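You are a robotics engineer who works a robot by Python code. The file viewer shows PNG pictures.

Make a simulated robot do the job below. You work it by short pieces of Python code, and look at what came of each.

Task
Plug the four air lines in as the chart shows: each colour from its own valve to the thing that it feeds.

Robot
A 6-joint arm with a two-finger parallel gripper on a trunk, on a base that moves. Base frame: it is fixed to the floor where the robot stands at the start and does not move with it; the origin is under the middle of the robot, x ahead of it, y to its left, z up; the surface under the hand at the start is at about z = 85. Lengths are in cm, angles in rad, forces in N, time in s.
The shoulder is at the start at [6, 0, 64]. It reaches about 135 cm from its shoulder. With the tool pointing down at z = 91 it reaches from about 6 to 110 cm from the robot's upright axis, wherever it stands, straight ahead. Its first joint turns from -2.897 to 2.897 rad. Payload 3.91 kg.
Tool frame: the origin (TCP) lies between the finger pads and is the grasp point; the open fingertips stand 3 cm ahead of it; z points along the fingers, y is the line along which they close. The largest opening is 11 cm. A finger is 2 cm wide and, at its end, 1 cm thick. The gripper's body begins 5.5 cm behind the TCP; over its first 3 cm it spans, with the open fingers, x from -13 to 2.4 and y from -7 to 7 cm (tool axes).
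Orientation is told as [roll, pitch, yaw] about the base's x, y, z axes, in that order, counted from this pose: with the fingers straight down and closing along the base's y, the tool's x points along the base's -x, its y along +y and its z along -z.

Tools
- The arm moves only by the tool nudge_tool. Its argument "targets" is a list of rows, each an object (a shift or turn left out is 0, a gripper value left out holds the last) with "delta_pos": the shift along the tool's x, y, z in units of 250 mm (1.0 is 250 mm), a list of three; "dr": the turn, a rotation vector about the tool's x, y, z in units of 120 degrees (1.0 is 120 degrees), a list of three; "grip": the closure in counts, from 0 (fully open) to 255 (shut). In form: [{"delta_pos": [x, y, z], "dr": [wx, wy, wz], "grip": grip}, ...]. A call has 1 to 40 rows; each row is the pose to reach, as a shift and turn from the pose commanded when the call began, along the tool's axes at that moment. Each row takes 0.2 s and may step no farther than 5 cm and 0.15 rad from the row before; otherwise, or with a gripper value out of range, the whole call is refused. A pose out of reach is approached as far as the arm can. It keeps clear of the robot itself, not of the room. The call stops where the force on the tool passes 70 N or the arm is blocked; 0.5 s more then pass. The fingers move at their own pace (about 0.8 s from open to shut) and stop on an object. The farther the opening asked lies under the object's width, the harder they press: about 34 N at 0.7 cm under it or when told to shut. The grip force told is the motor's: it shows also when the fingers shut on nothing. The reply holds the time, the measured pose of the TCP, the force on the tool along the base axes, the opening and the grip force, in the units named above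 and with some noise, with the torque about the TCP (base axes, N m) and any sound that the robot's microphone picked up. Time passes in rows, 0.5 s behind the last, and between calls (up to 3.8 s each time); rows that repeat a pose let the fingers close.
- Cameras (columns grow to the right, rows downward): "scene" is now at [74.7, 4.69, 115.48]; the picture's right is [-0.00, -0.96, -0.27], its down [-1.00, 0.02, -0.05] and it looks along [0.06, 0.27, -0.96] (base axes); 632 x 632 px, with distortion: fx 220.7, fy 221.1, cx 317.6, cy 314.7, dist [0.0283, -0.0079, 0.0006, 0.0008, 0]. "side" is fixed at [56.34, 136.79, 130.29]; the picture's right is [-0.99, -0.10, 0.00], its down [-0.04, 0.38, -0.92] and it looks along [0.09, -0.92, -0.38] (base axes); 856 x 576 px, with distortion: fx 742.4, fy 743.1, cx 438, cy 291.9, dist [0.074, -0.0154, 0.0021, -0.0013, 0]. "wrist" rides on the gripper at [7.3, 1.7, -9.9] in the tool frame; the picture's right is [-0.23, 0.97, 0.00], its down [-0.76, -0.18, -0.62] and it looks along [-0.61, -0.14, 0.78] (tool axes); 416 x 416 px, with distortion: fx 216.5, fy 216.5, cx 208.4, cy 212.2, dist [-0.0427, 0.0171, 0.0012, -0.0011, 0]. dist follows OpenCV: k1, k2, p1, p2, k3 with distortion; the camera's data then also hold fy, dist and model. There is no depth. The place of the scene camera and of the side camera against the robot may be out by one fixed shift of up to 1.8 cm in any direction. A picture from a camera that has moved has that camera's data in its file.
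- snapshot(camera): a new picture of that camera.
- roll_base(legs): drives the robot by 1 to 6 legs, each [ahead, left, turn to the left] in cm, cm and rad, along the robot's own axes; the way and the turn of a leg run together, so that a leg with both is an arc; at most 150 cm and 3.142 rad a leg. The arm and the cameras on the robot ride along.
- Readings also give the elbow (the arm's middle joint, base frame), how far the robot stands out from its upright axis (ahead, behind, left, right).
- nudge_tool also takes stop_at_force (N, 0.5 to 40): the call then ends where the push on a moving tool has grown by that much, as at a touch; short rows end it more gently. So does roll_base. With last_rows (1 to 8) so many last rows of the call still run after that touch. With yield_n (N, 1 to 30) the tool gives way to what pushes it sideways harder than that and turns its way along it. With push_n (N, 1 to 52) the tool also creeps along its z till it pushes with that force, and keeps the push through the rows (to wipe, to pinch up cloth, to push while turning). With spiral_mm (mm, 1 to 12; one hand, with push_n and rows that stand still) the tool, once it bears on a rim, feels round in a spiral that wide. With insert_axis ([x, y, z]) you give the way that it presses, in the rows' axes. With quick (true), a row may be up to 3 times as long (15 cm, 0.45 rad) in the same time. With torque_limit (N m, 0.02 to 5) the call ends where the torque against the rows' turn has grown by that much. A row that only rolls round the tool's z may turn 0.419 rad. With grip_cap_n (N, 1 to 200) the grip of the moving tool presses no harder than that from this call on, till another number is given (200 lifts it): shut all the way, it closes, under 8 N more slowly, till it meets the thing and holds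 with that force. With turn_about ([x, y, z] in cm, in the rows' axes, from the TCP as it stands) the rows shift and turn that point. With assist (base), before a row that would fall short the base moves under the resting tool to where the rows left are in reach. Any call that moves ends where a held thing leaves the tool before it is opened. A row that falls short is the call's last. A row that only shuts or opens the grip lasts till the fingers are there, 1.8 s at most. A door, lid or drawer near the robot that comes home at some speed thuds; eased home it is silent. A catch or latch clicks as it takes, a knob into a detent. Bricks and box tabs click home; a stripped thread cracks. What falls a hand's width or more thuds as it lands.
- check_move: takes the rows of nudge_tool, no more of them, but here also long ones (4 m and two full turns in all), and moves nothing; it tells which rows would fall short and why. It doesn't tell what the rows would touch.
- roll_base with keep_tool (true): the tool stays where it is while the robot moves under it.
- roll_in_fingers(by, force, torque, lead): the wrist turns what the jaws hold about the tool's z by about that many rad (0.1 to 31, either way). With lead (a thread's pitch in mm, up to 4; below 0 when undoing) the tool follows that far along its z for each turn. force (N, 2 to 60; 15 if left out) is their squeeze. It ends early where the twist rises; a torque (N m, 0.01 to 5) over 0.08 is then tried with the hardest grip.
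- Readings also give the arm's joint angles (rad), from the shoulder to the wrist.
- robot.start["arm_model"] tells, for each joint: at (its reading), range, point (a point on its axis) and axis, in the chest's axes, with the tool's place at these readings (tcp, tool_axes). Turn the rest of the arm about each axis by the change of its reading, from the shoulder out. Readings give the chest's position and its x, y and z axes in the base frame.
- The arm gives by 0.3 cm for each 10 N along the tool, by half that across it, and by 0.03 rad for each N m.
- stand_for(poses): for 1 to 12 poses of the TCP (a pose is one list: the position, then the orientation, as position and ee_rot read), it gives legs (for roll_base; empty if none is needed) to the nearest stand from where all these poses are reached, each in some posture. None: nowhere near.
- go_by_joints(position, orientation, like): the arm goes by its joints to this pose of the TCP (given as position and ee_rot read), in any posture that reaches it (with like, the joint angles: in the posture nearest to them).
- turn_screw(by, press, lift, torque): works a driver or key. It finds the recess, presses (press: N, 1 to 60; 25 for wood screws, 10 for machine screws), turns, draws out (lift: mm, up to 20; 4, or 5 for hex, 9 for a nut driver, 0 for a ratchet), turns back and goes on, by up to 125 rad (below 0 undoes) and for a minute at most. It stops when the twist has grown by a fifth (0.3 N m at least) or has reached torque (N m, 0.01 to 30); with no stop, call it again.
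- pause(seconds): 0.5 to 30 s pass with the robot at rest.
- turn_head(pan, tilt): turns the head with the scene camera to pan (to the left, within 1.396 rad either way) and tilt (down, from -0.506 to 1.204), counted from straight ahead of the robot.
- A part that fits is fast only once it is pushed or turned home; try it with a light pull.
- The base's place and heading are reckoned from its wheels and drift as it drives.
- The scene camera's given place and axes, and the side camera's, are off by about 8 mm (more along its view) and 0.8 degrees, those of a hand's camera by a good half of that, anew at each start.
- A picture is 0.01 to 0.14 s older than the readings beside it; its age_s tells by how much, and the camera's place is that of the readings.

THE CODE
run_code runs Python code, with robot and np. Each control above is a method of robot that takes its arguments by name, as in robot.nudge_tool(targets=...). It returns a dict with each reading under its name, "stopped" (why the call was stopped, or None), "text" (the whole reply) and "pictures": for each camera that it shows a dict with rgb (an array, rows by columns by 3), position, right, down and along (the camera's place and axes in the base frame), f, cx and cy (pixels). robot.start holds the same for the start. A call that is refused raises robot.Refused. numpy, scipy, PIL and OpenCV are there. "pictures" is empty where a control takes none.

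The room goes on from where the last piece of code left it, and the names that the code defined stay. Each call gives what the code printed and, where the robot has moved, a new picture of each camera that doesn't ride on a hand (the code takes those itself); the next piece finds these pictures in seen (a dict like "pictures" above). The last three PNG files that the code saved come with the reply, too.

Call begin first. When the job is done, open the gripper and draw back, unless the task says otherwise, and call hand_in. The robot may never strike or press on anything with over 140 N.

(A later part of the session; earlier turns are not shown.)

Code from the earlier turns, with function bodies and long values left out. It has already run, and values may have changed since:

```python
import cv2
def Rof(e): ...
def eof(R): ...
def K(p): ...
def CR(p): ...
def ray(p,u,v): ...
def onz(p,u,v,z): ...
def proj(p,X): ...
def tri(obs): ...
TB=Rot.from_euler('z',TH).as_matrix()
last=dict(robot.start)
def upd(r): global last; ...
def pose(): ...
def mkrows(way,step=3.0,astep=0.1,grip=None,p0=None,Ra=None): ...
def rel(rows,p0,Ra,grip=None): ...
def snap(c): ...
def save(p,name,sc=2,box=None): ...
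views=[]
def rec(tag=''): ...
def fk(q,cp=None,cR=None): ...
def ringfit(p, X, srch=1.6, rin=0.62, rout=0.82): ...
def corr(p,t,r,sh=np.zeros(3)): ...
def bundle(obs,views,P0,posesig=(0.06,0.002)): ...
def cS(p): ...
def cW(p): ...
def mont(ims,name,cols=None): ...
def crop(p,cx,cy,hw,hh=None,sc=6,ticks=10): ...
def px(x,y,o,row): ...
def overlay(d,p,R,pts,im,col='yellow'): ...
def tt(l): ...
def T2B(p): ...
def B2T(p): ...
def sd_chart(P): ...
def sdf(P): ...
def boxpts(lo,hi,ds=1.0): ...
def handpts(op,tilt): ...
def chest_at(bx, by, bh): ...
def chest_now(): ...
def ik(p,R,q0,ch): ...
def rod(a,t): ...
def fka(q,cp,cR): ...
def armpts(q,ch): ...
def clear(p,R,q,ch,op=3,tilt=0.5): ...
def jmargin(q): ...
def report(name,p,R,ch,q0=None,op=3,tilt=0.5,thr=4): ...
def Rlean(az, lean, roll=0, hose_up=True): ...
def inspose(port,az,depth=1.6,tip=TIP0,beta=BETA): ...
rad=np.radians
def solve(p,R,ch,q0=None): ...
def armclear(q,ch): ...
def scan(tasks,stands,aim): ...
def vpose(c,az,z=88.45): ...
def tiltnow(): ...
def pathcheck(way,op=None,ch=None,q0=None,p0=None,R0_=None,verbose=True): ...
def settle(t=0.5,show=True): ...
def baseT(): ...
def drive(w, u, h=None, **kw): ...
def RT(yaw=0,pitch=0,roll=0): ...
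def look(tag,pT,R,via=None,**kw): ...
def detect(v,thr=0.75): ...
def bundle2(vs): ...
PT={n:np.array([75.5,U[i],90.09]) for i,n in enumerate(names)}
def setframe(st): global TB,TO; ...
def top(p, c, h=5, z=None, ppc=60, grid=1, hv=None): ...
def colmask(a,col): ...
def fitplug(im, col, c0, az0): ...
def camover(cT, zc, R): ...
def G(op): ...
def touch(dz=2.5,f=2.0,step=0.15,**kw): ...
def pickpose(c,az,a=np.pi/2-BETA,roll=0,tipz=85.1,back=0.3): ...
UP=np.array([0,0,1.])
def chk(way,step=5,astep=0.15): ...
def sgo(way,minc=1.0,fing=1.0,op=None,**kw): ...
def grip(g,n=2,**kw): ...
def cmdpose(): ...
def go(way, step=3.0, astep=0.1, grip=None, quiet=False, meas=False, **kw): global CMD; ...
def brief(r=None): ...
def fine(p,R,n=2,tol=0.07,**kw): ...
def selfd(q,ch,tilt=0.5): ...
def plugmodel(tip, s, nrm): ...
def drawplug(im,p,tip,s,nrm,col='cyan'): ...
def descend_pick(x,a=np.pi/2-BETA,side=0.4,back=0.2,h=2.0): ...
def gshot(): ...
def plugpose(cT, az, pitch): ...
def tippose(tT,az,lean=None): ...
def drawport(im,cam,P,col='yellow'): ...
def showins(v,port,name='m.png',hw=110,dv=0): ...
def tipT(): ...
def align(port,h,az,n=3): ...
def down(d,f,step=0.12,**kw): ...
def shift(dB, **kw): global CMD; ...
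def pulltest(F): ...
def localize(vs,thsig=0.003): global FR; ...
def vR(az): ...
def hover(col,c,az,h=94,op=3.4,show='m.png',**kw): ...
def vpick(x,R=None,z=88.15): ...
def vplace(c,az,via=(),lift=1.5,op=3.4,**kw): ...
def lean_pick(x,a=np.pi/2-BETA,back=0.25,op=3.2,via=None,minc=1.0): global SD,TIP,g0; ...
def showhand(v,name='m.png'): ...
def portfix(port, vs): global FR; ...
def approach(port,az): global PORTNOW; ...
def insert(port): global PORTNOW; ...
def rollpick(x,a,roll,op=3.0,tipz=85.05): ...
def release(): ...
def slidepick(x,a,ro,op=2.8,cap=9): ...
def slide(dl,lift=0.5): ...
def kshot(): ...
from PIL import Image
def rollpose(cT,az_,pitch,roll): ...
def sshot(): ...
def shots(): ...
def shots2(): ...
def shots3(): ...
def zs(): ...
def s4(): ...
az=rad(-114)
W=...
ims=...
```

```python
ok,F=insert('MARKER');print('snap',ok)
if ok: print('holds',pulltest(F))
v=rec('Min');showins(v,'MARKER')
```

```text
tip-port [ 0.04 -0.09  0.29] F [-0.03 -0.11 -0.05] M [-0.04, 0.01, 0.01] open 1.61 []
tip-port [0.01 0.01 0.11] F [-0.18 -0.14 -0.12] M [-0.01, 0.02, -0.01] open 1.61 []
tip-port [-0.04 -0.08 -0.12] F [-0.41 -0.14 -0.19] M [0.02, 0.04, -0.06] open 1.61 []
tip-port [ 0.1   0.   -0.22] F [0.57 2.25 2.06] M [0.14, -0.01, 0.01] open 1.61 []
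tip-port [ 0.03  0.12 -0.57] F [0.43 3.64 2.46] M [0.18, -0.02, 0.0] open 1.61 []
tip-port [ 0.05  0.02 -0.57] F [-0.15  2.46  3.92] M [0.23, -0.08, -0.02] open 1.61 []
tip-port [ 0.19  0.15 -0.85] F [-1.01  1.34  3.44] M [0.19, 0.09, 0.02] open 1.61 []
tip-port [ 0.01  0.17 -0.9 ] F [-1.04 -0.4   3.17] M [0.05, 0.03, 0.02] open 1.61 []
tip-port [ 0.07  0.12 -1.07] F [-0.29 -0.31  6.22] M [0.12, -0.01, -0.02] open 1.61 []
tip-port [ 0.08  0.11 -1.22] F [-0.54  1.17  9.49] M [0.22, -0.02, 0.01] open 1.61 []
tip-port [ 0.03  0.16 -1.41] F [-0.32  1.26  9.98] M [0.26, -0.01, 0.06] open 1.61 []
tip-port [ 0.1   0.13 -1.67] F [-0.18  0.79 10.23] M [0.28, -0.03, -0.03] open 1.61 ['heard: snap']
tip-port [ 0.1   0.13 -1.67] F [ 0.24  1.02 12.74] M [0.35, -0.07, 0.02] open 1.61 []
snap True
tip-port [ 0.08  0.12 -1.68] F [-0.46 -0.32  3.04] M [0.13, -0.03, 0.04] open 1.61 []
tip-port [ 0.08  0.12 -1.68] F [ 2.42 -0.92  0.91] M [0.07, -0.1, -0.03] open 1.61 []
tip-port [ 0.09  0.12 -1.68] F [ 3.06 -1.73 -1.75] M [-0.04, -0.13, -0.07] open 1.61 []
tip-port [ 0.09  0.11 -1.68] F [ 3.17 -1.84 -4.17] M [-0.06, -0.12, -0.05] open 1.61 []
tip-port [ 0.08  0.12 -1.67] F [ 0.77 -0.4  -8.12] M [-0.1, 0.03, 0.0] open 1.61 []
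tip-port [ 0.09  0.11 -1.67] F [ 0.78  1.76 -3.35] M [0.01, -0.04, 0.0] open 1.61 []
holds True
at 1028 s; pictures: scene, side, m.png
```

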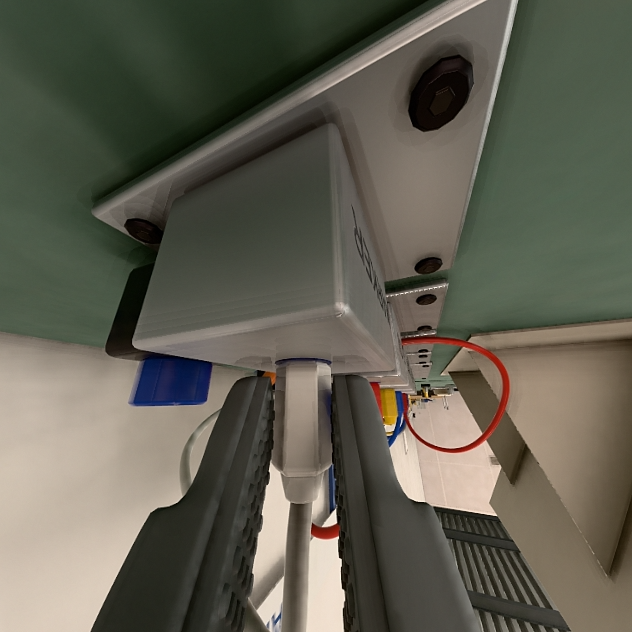

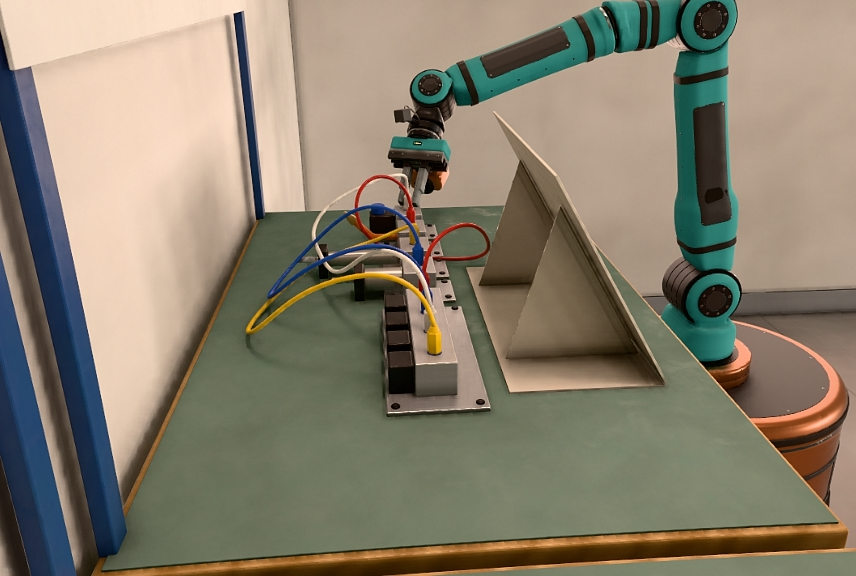

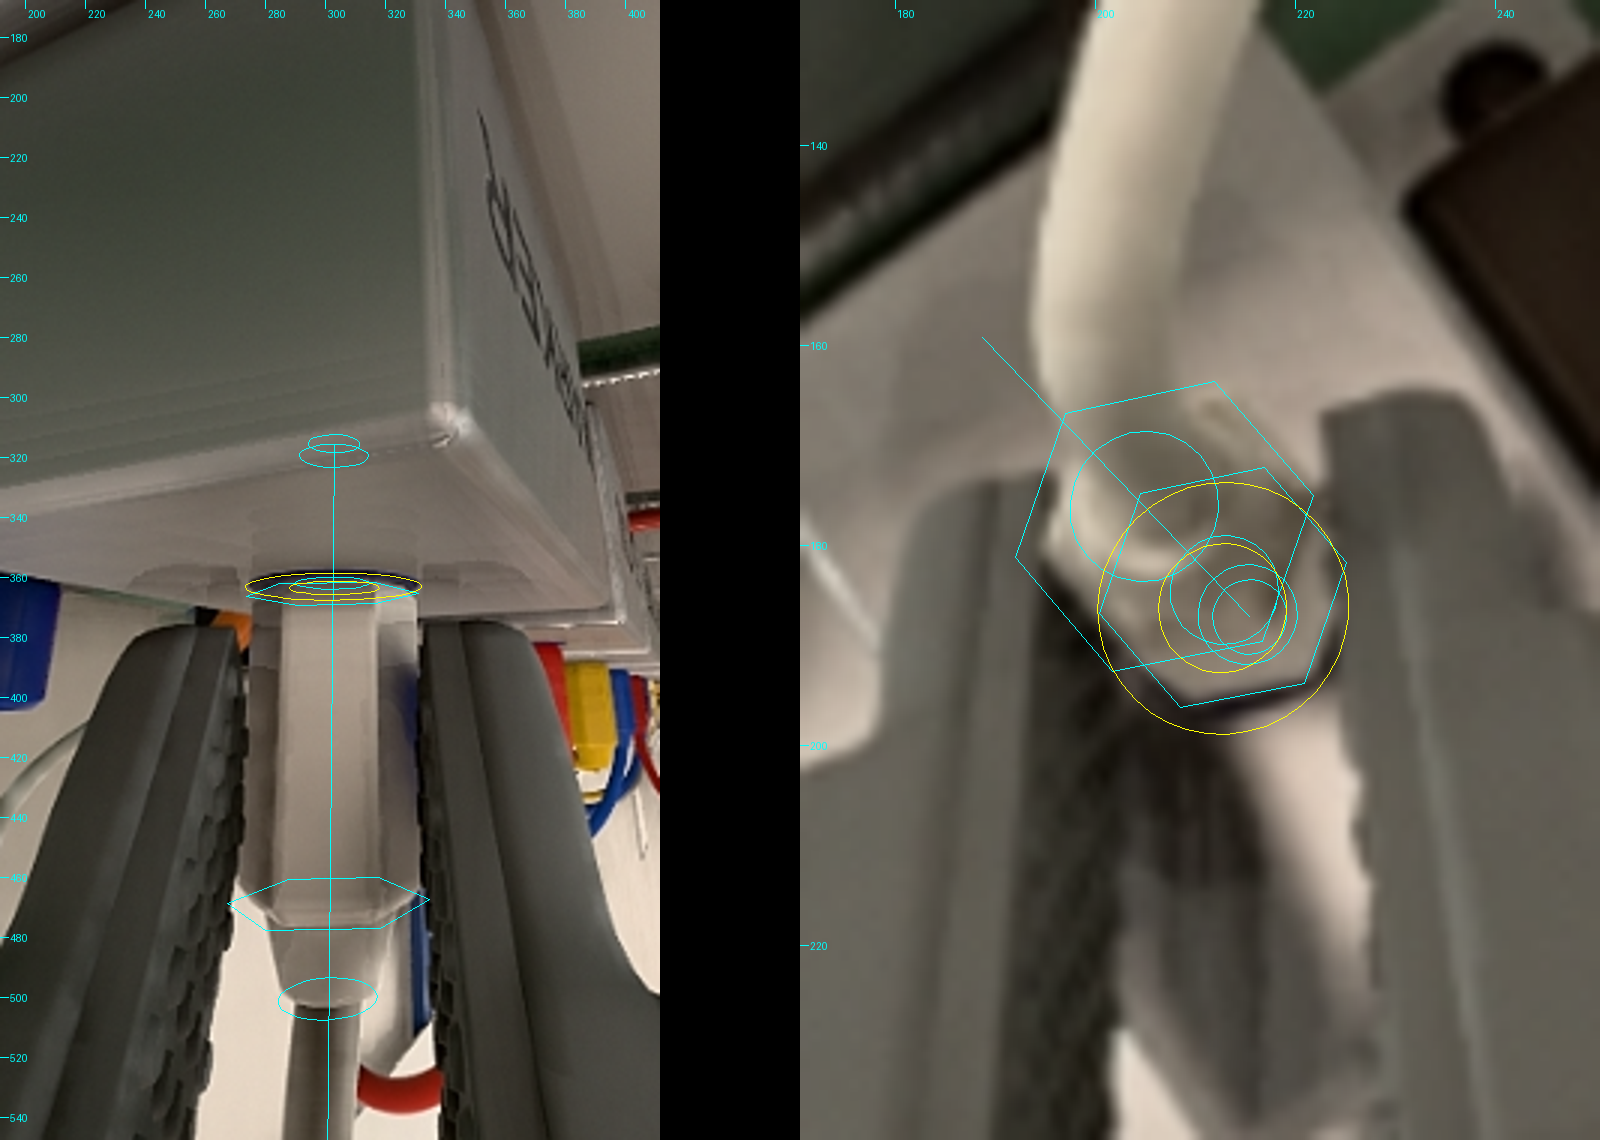

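```python
release()
p,R=pose()
sgo([(p+9*UP+TB@[-1,-4,0],R)],step=1.5,quiet=True)
r=upd(robot.turn_head(pan=0,tilt=0.0))
W=[(T2B([76,-14,118]),RT(0,-0.15)),(T2B([82,6,121]),RT(0.25,-0.2))]
pathcheck(W);print(chk(W)[:200])
sgo(W,step=2.0,quiet=True,minc=2);settle(show=False)
v=rec('final1');Image.fromarray(v['S']['rgb']).resize((1264,1264),Image.LANCZOS).save('s.png')
Image.fromarray(v['W']['rgb']).resize((832,832),Image.LANCZOS).save('w.png')
```

```text
t 1029.1 posT [ 74.71 -16.78  93.41] rot [0.002, 0.697, -1.783] F [-0.1, 0.53, -0.79] M [0.02, -0.01, 0.02] open 3.44 gf 0.0
path 6 rows, ikerr 0.02, jm (0.75, 3, 0), qend [0.31 0.03 1.77 0.71 1.14 1.73] {'finger': (1.3, 'bMARKER', 0)}
t 1031.8 posT [ 72.97 -20.81  99.46] rot [0.002, 0.697, -1.783] F [0.8, -0.1, -0.4] M [-0.01, 0.01, -0.01] open 3.44 gf 0.1
path 7 rows, ikerr 0.02, jm (0.7, 5, 6), qend [0.37 0.01 1.63 0.68 1.31 1.78] {}
path 50 rows, ikerr 0.02, jm (0.2, 5, 49), qend [-0.19  0.5   0.63 -0.05  1.81  0.21] {}
every row is in reach
path 50 rows, ikerr 0.02, jm (0.2, 5, 49), qend [-0.19  0.5   0.63 -0.05  1.81  0.21] {}
at 1043 s; pictures: scene, side, s.png, w.png
```

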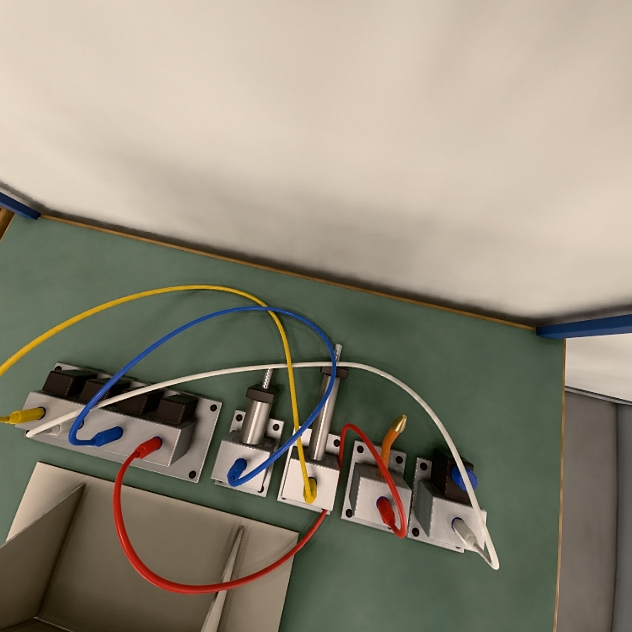

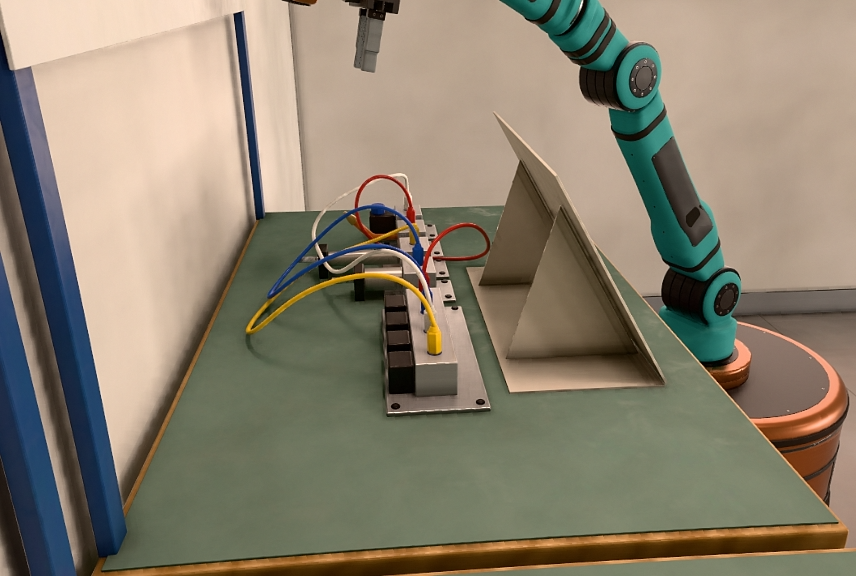

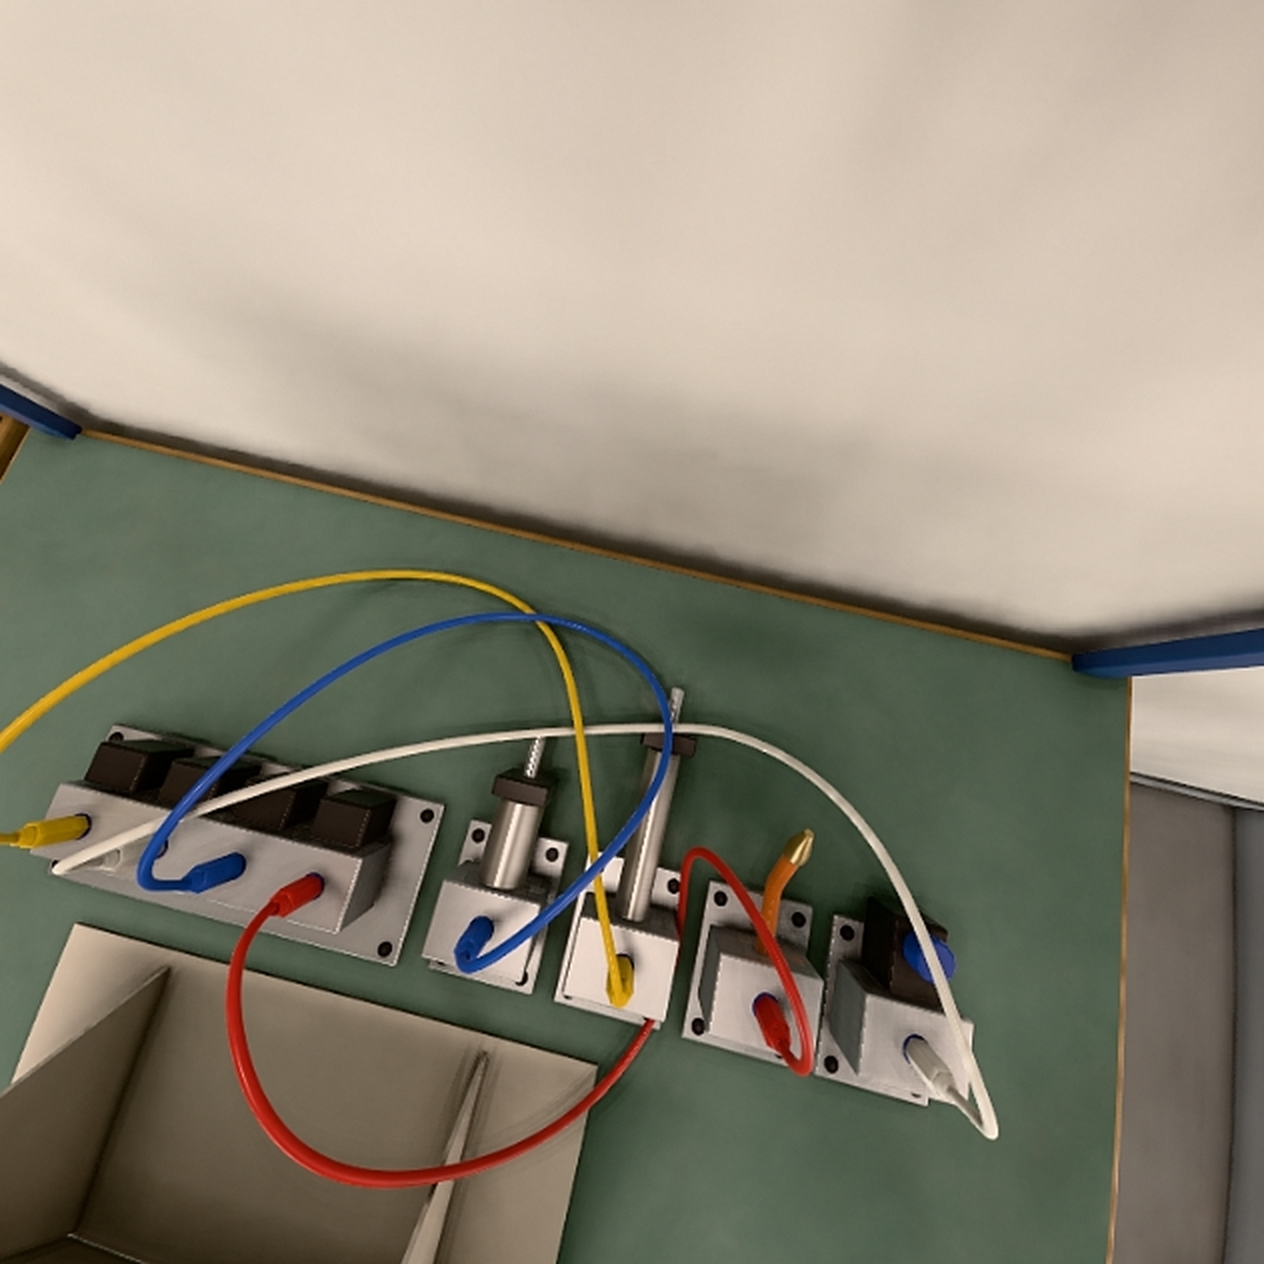

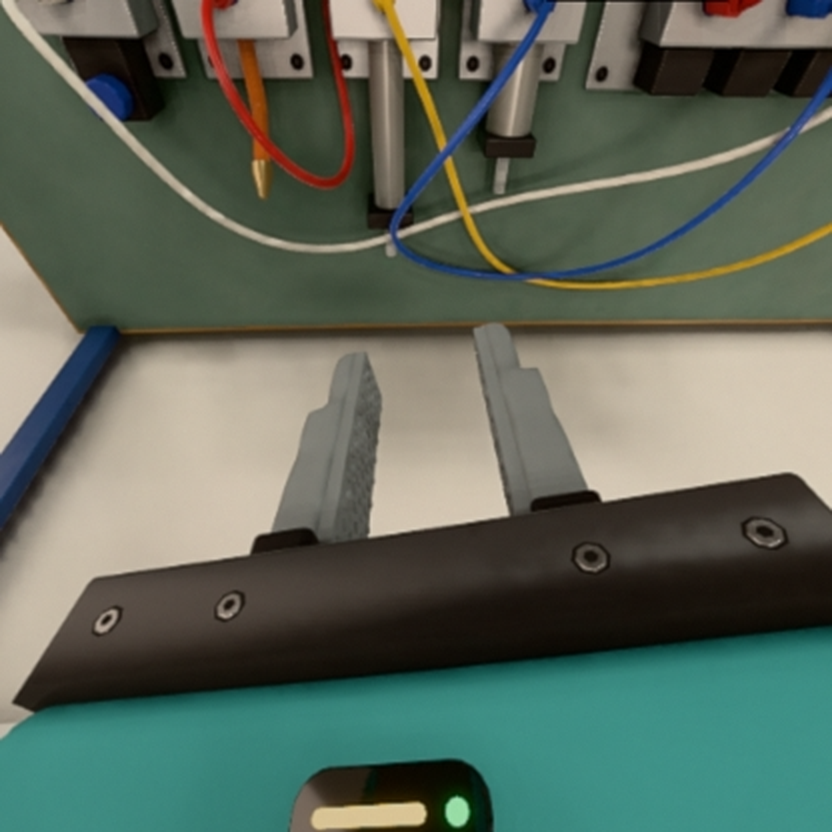

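```python
a=Image.fromarray(views[0]['S']['rgb']).resize((900,900),Image.LANCZOS)
b=Image.fromarray(views[2]['S']['rgb']).resize((900,900),Image.LANCZOS)
mont([a,b],'m.png')
d0=robot.start['pictures']['side']['rgb'];d1=snap('side')['rgb']
mont([Image.fromarray(d0),Image.fromarray(d1)],'d.png')
```

```text
at 1043 s; pictures: m.png, d.png
```

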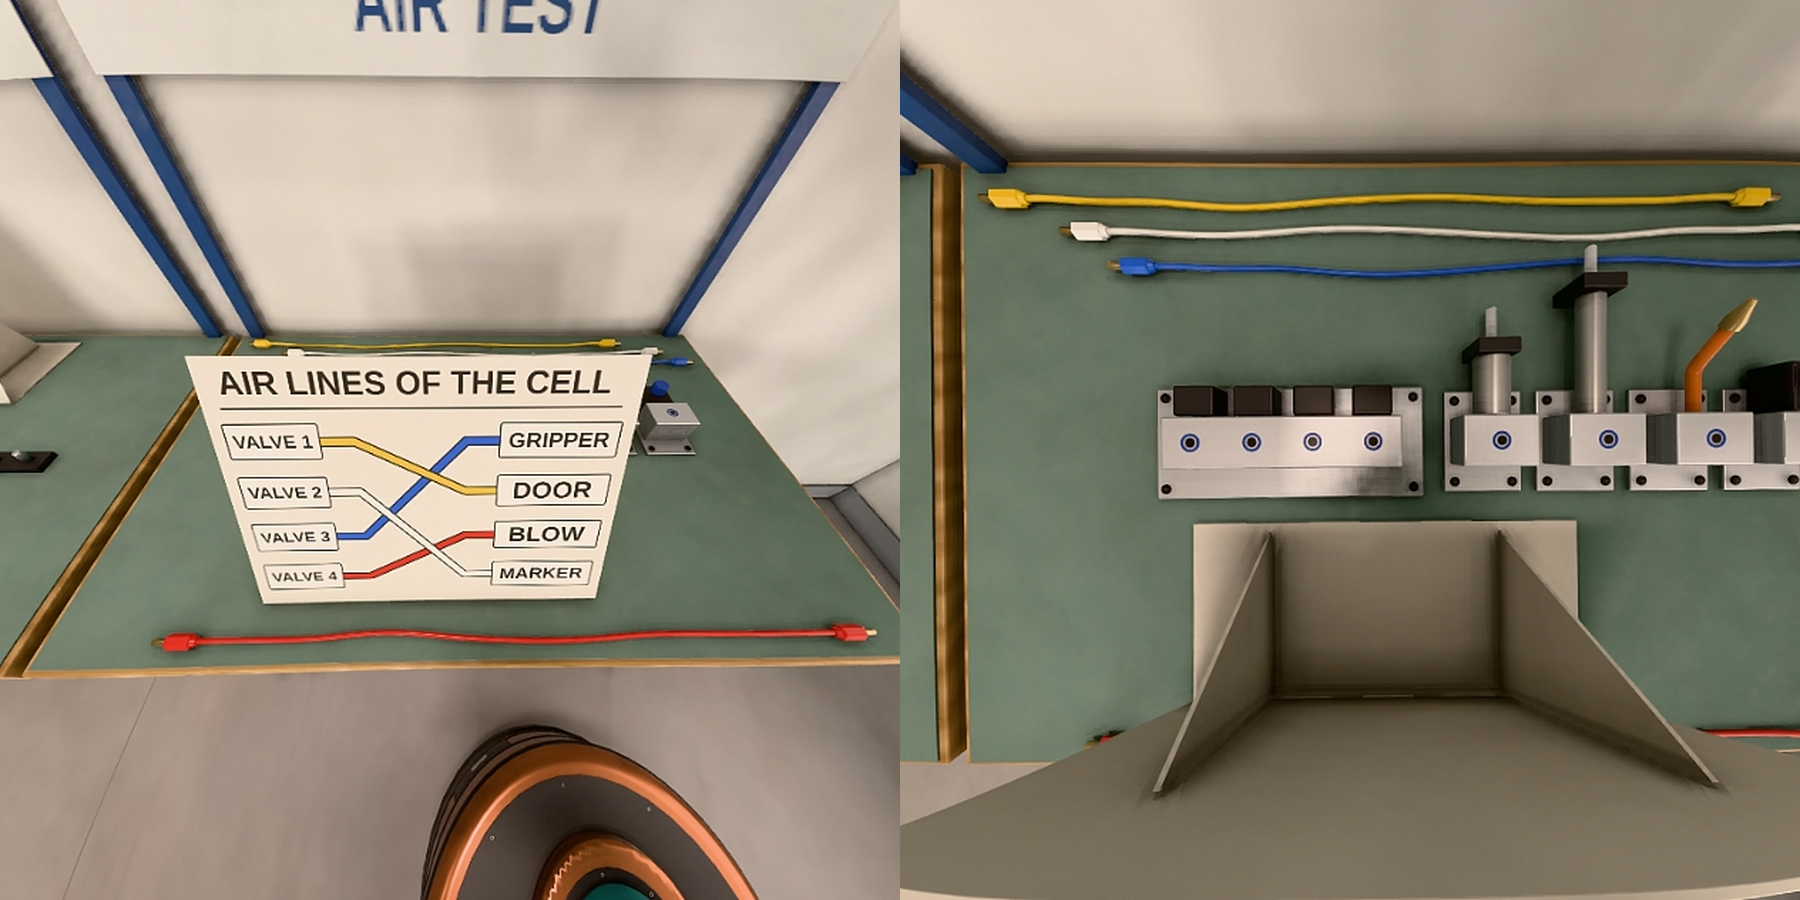

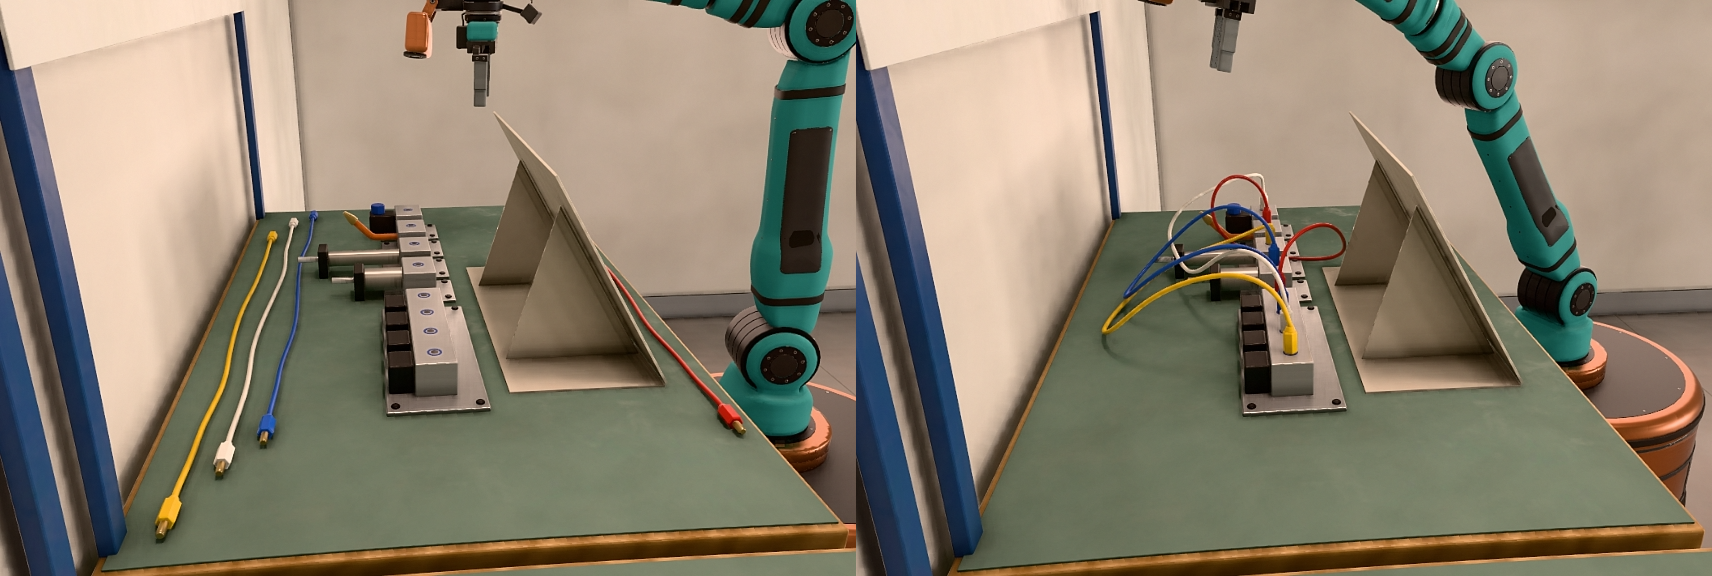

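```python
W=[(T2B([72,-10,119]),RT(0.25,-0.2)),(T2B([58,-22,112]),RT(0.7,-0.45)),(T2B([56,-22,104]),RT(0.85,-0.6))]
pathcheck(W);print(chk(W)[:200])
sgo(W,step=2.0,quiet=True,minc=2);settle(show=False)
v=rec('final2');Image.fromarray(v['S']['rgb']).resize((1264,1264),Image.LANCZOS).save('s.png')
def front(p,w0,u0,u1,z0,z1,ppc=24):
    uu=np.arange(u1,u0,-1/ppc);zz=np.arange(z1,z0,-1/ppc);gu,gz=np.meshgrid(uu,zz)
    Q=T2B(np.stack([np.full_like(gu,w0),gu,gz],-1).reshape(-1,3));U=proj(p,Q)
    return Image.fromarray(cv2.remap(p['rgb'],U[:,0].reshape(gu.shape).astype(np.float32),U[:,1].reshape(gu.shape).astype(np.float32),cv2.INTER_CUBIC))
print([ (i,views[i]['tag']) for i in (1,13,14,63)])
mont([front(cS(views[i]['S']),72.8,10,50,84,92,30) for i in (1,2,14,63)],'m.png',cols=1)
```

```text
path 33 rows, ikerr 0.00, jm (0.23, 5, 0), qend [ 0.27 -0.31  1.98  0.49  1.09 -0.98] {}
every row is in reach
path 33 rows, ikerr 0.00, jm (0.23, 5, 0), qend [ 0.27 -0.31  1.98  0.49  1.09 -0.98] {}
[(1, 'overvalves'), (13, 'left'), (14, 'l1'), (63, 'ov')]
at 1050 s; pictures: scene, side, s.png, m.png
```

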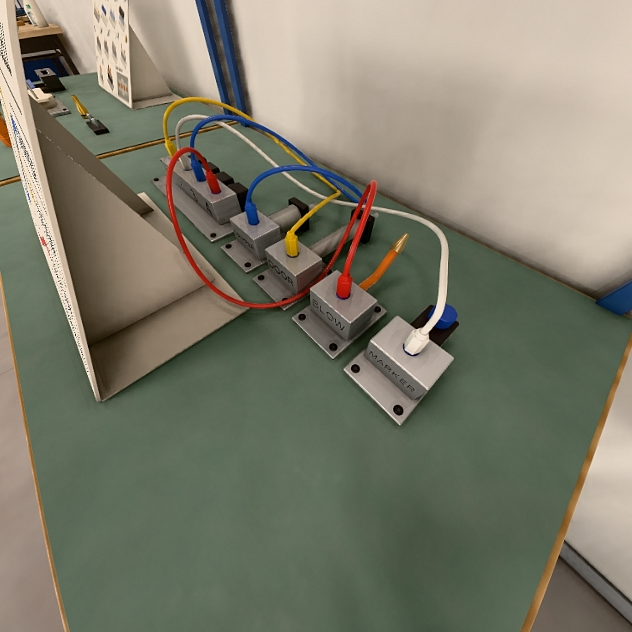

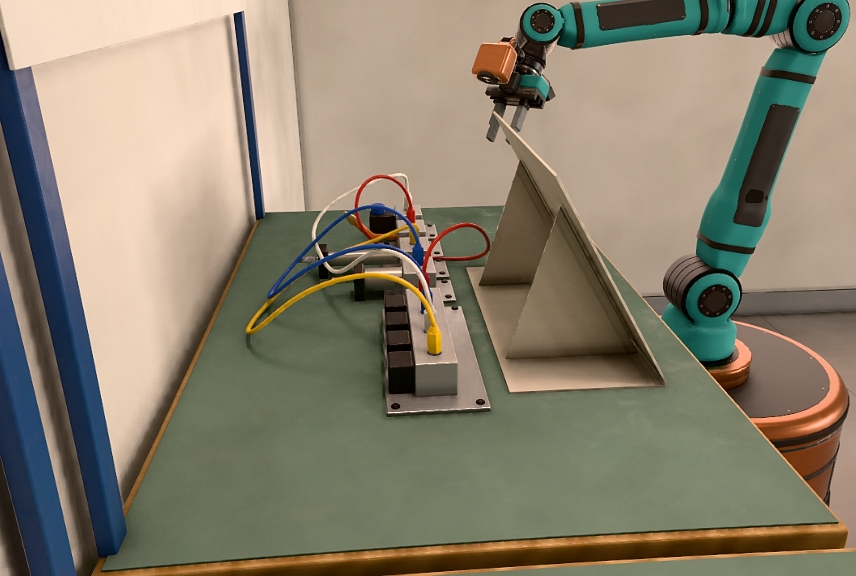

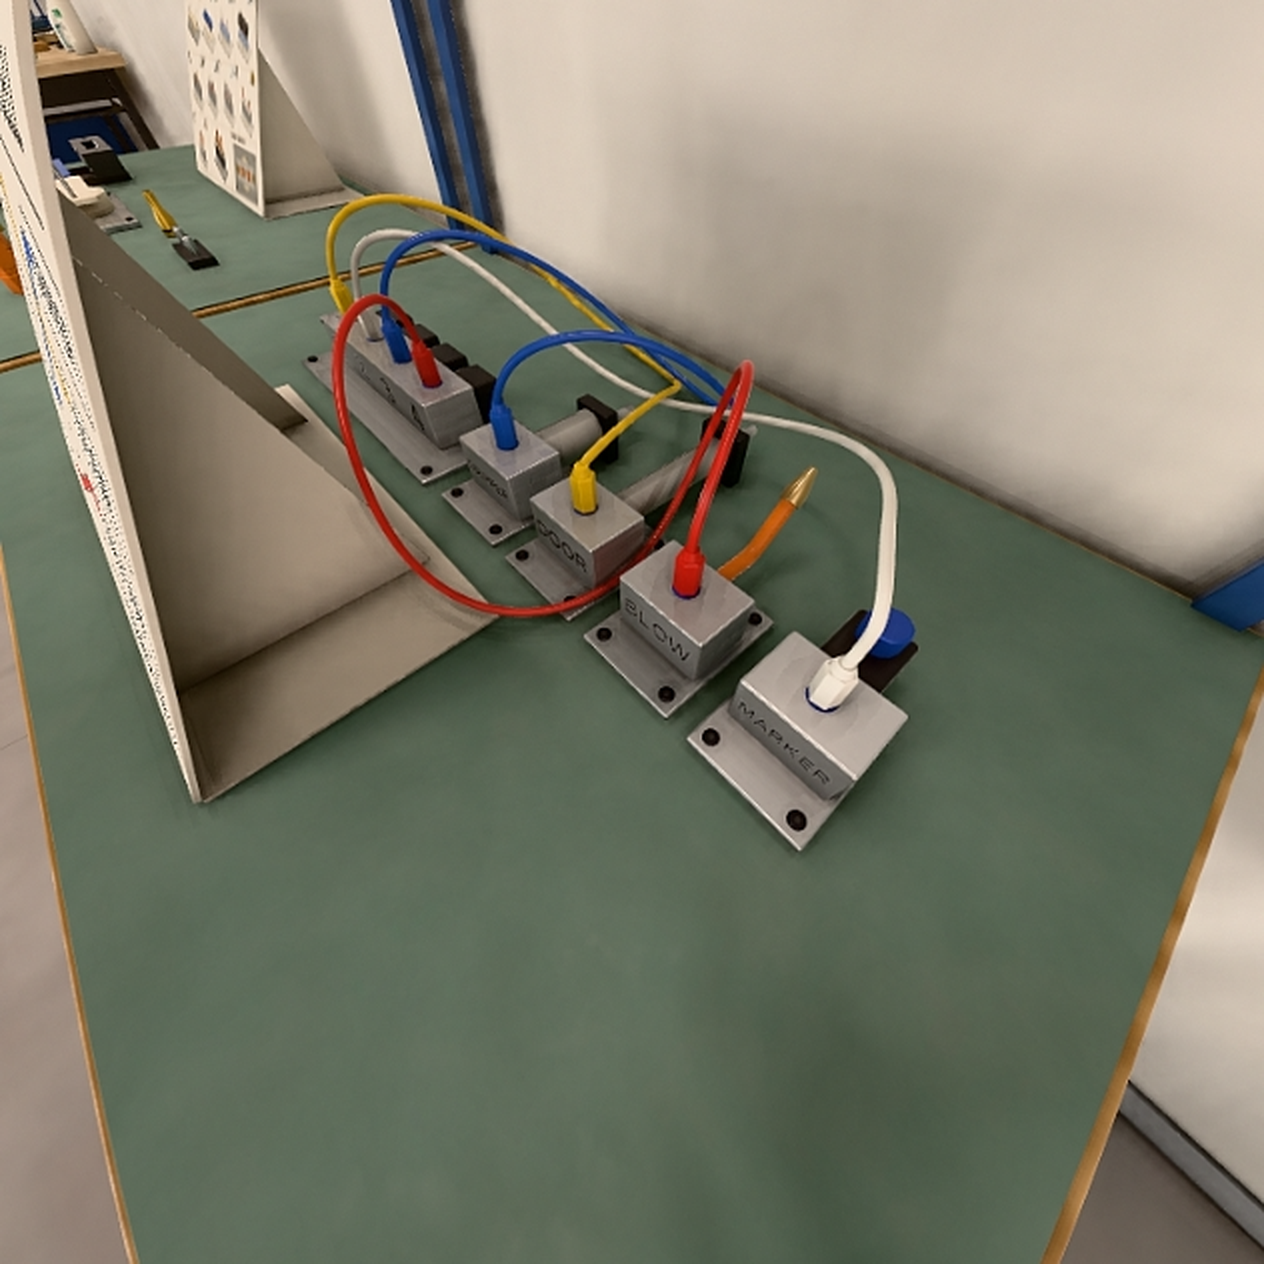

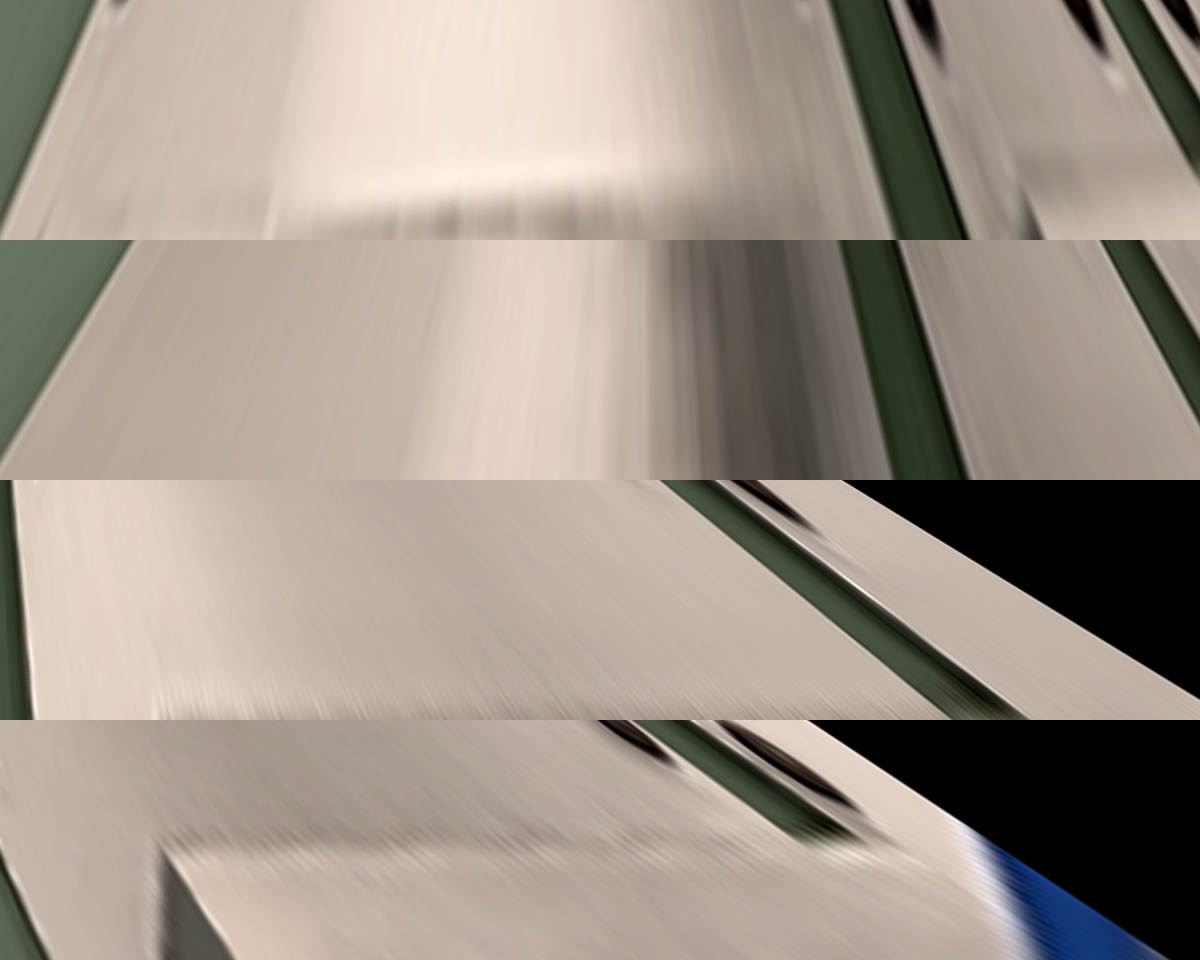

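```python
ss=[snap('scene') for i in range(5)];s=dict(ss[0]);s['rgb']=np.mean([q['rgb'].astype(float) for q in ss],0).astype(np.uint8)
mont([crop(s,200,185,50,50,sc=8,ticks=0),front(cS(s),72.9,-20,50,84,96,17)],'m.png',cols=1)
W=[(T2B([50,-24,114]),RT(0.6,-0.35)),(T2B([40,-24,120]),RT(0.4,-0.3))]
sgo(W,step=2.0,quiet=True,minc=2);grip(0,grip_cap_n=200);r=upd(robot.pause(seconds=3))
print(last['opening'],last['mean force'],[l for l in r['text'].split('\n') if 'heard' in l])
```

```text
path 16 rows, ikerr 0.00, jm (0.43, 5, 15), qend [ 0.1  -0.47  1.74  0.06  1.58 -0.2 ] {}
t 1053.8 posT [ 39.97 -23.99 119.94] rot [-0.003, -0.298, 0.6] F [0.06, 0.04, 0.06] M [-0.03, 0.04, 0.04] open 11.02 gf 0.0
11.02 [-0.05, -0.23, -0.03] []
at 1057 s; pictures: scene, side, m.png
```

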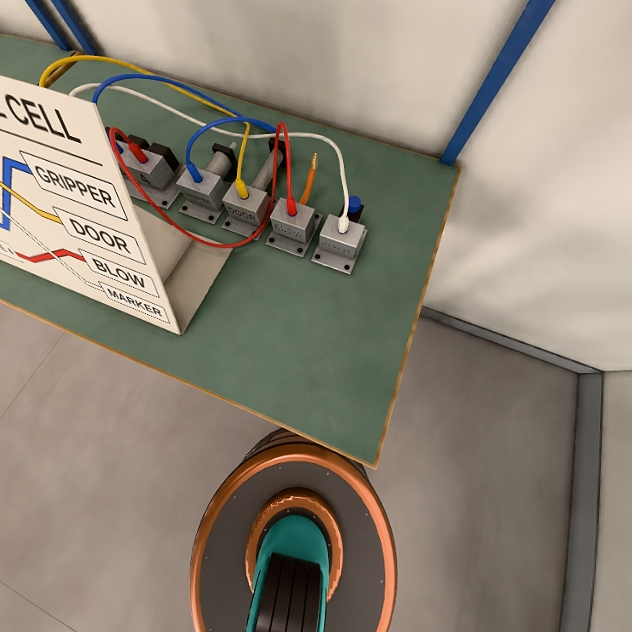

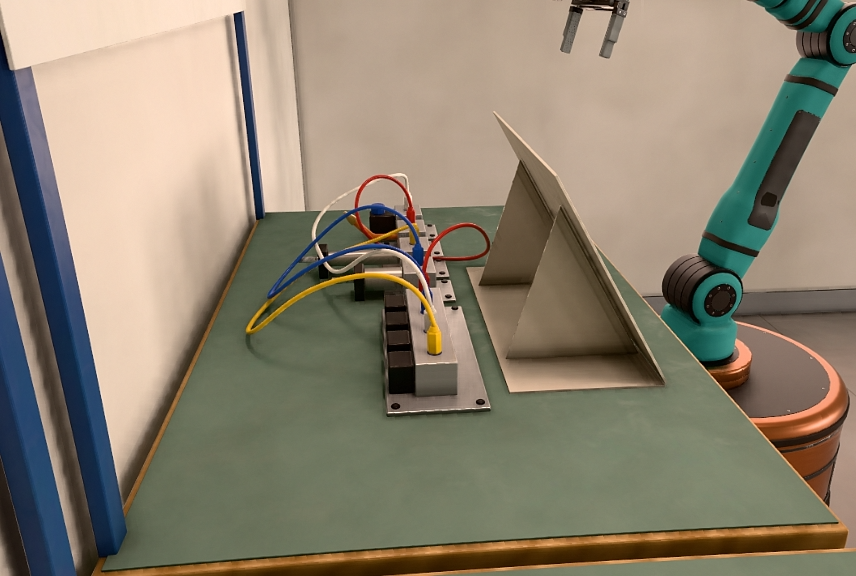

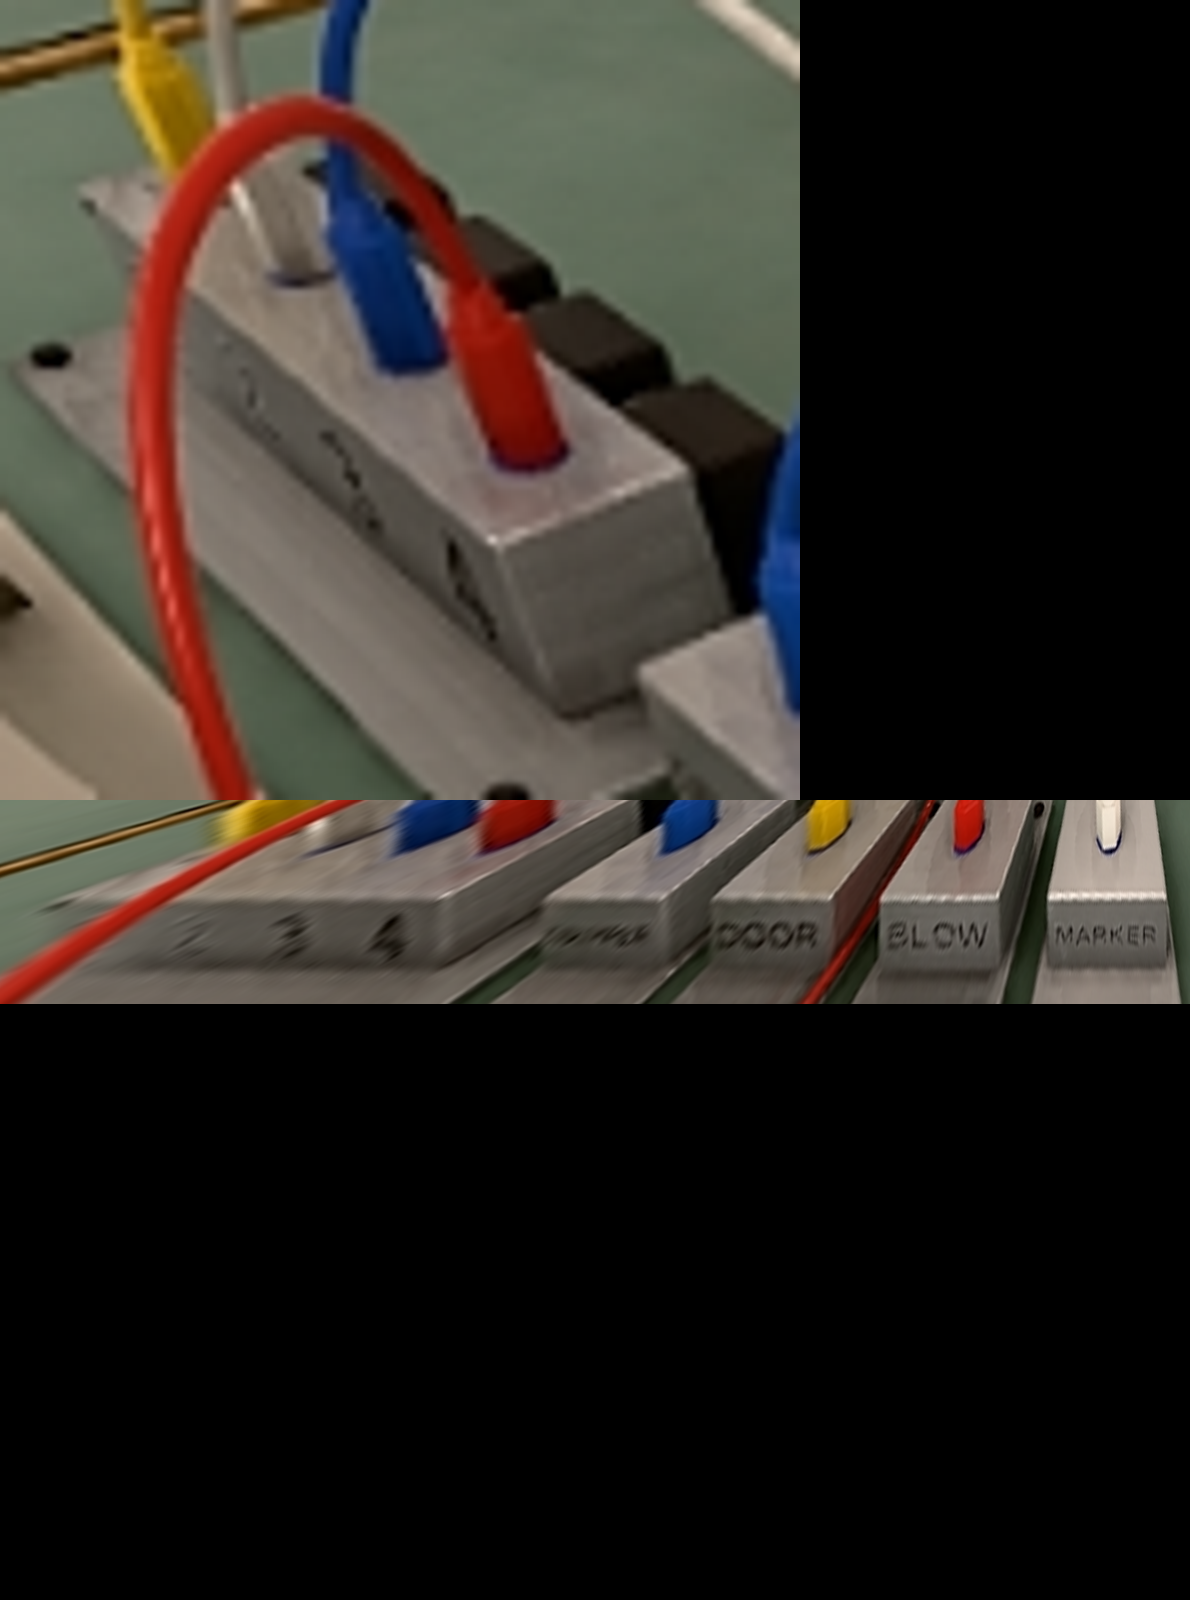

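Request:
hand_in()

```text
Handed in.
```

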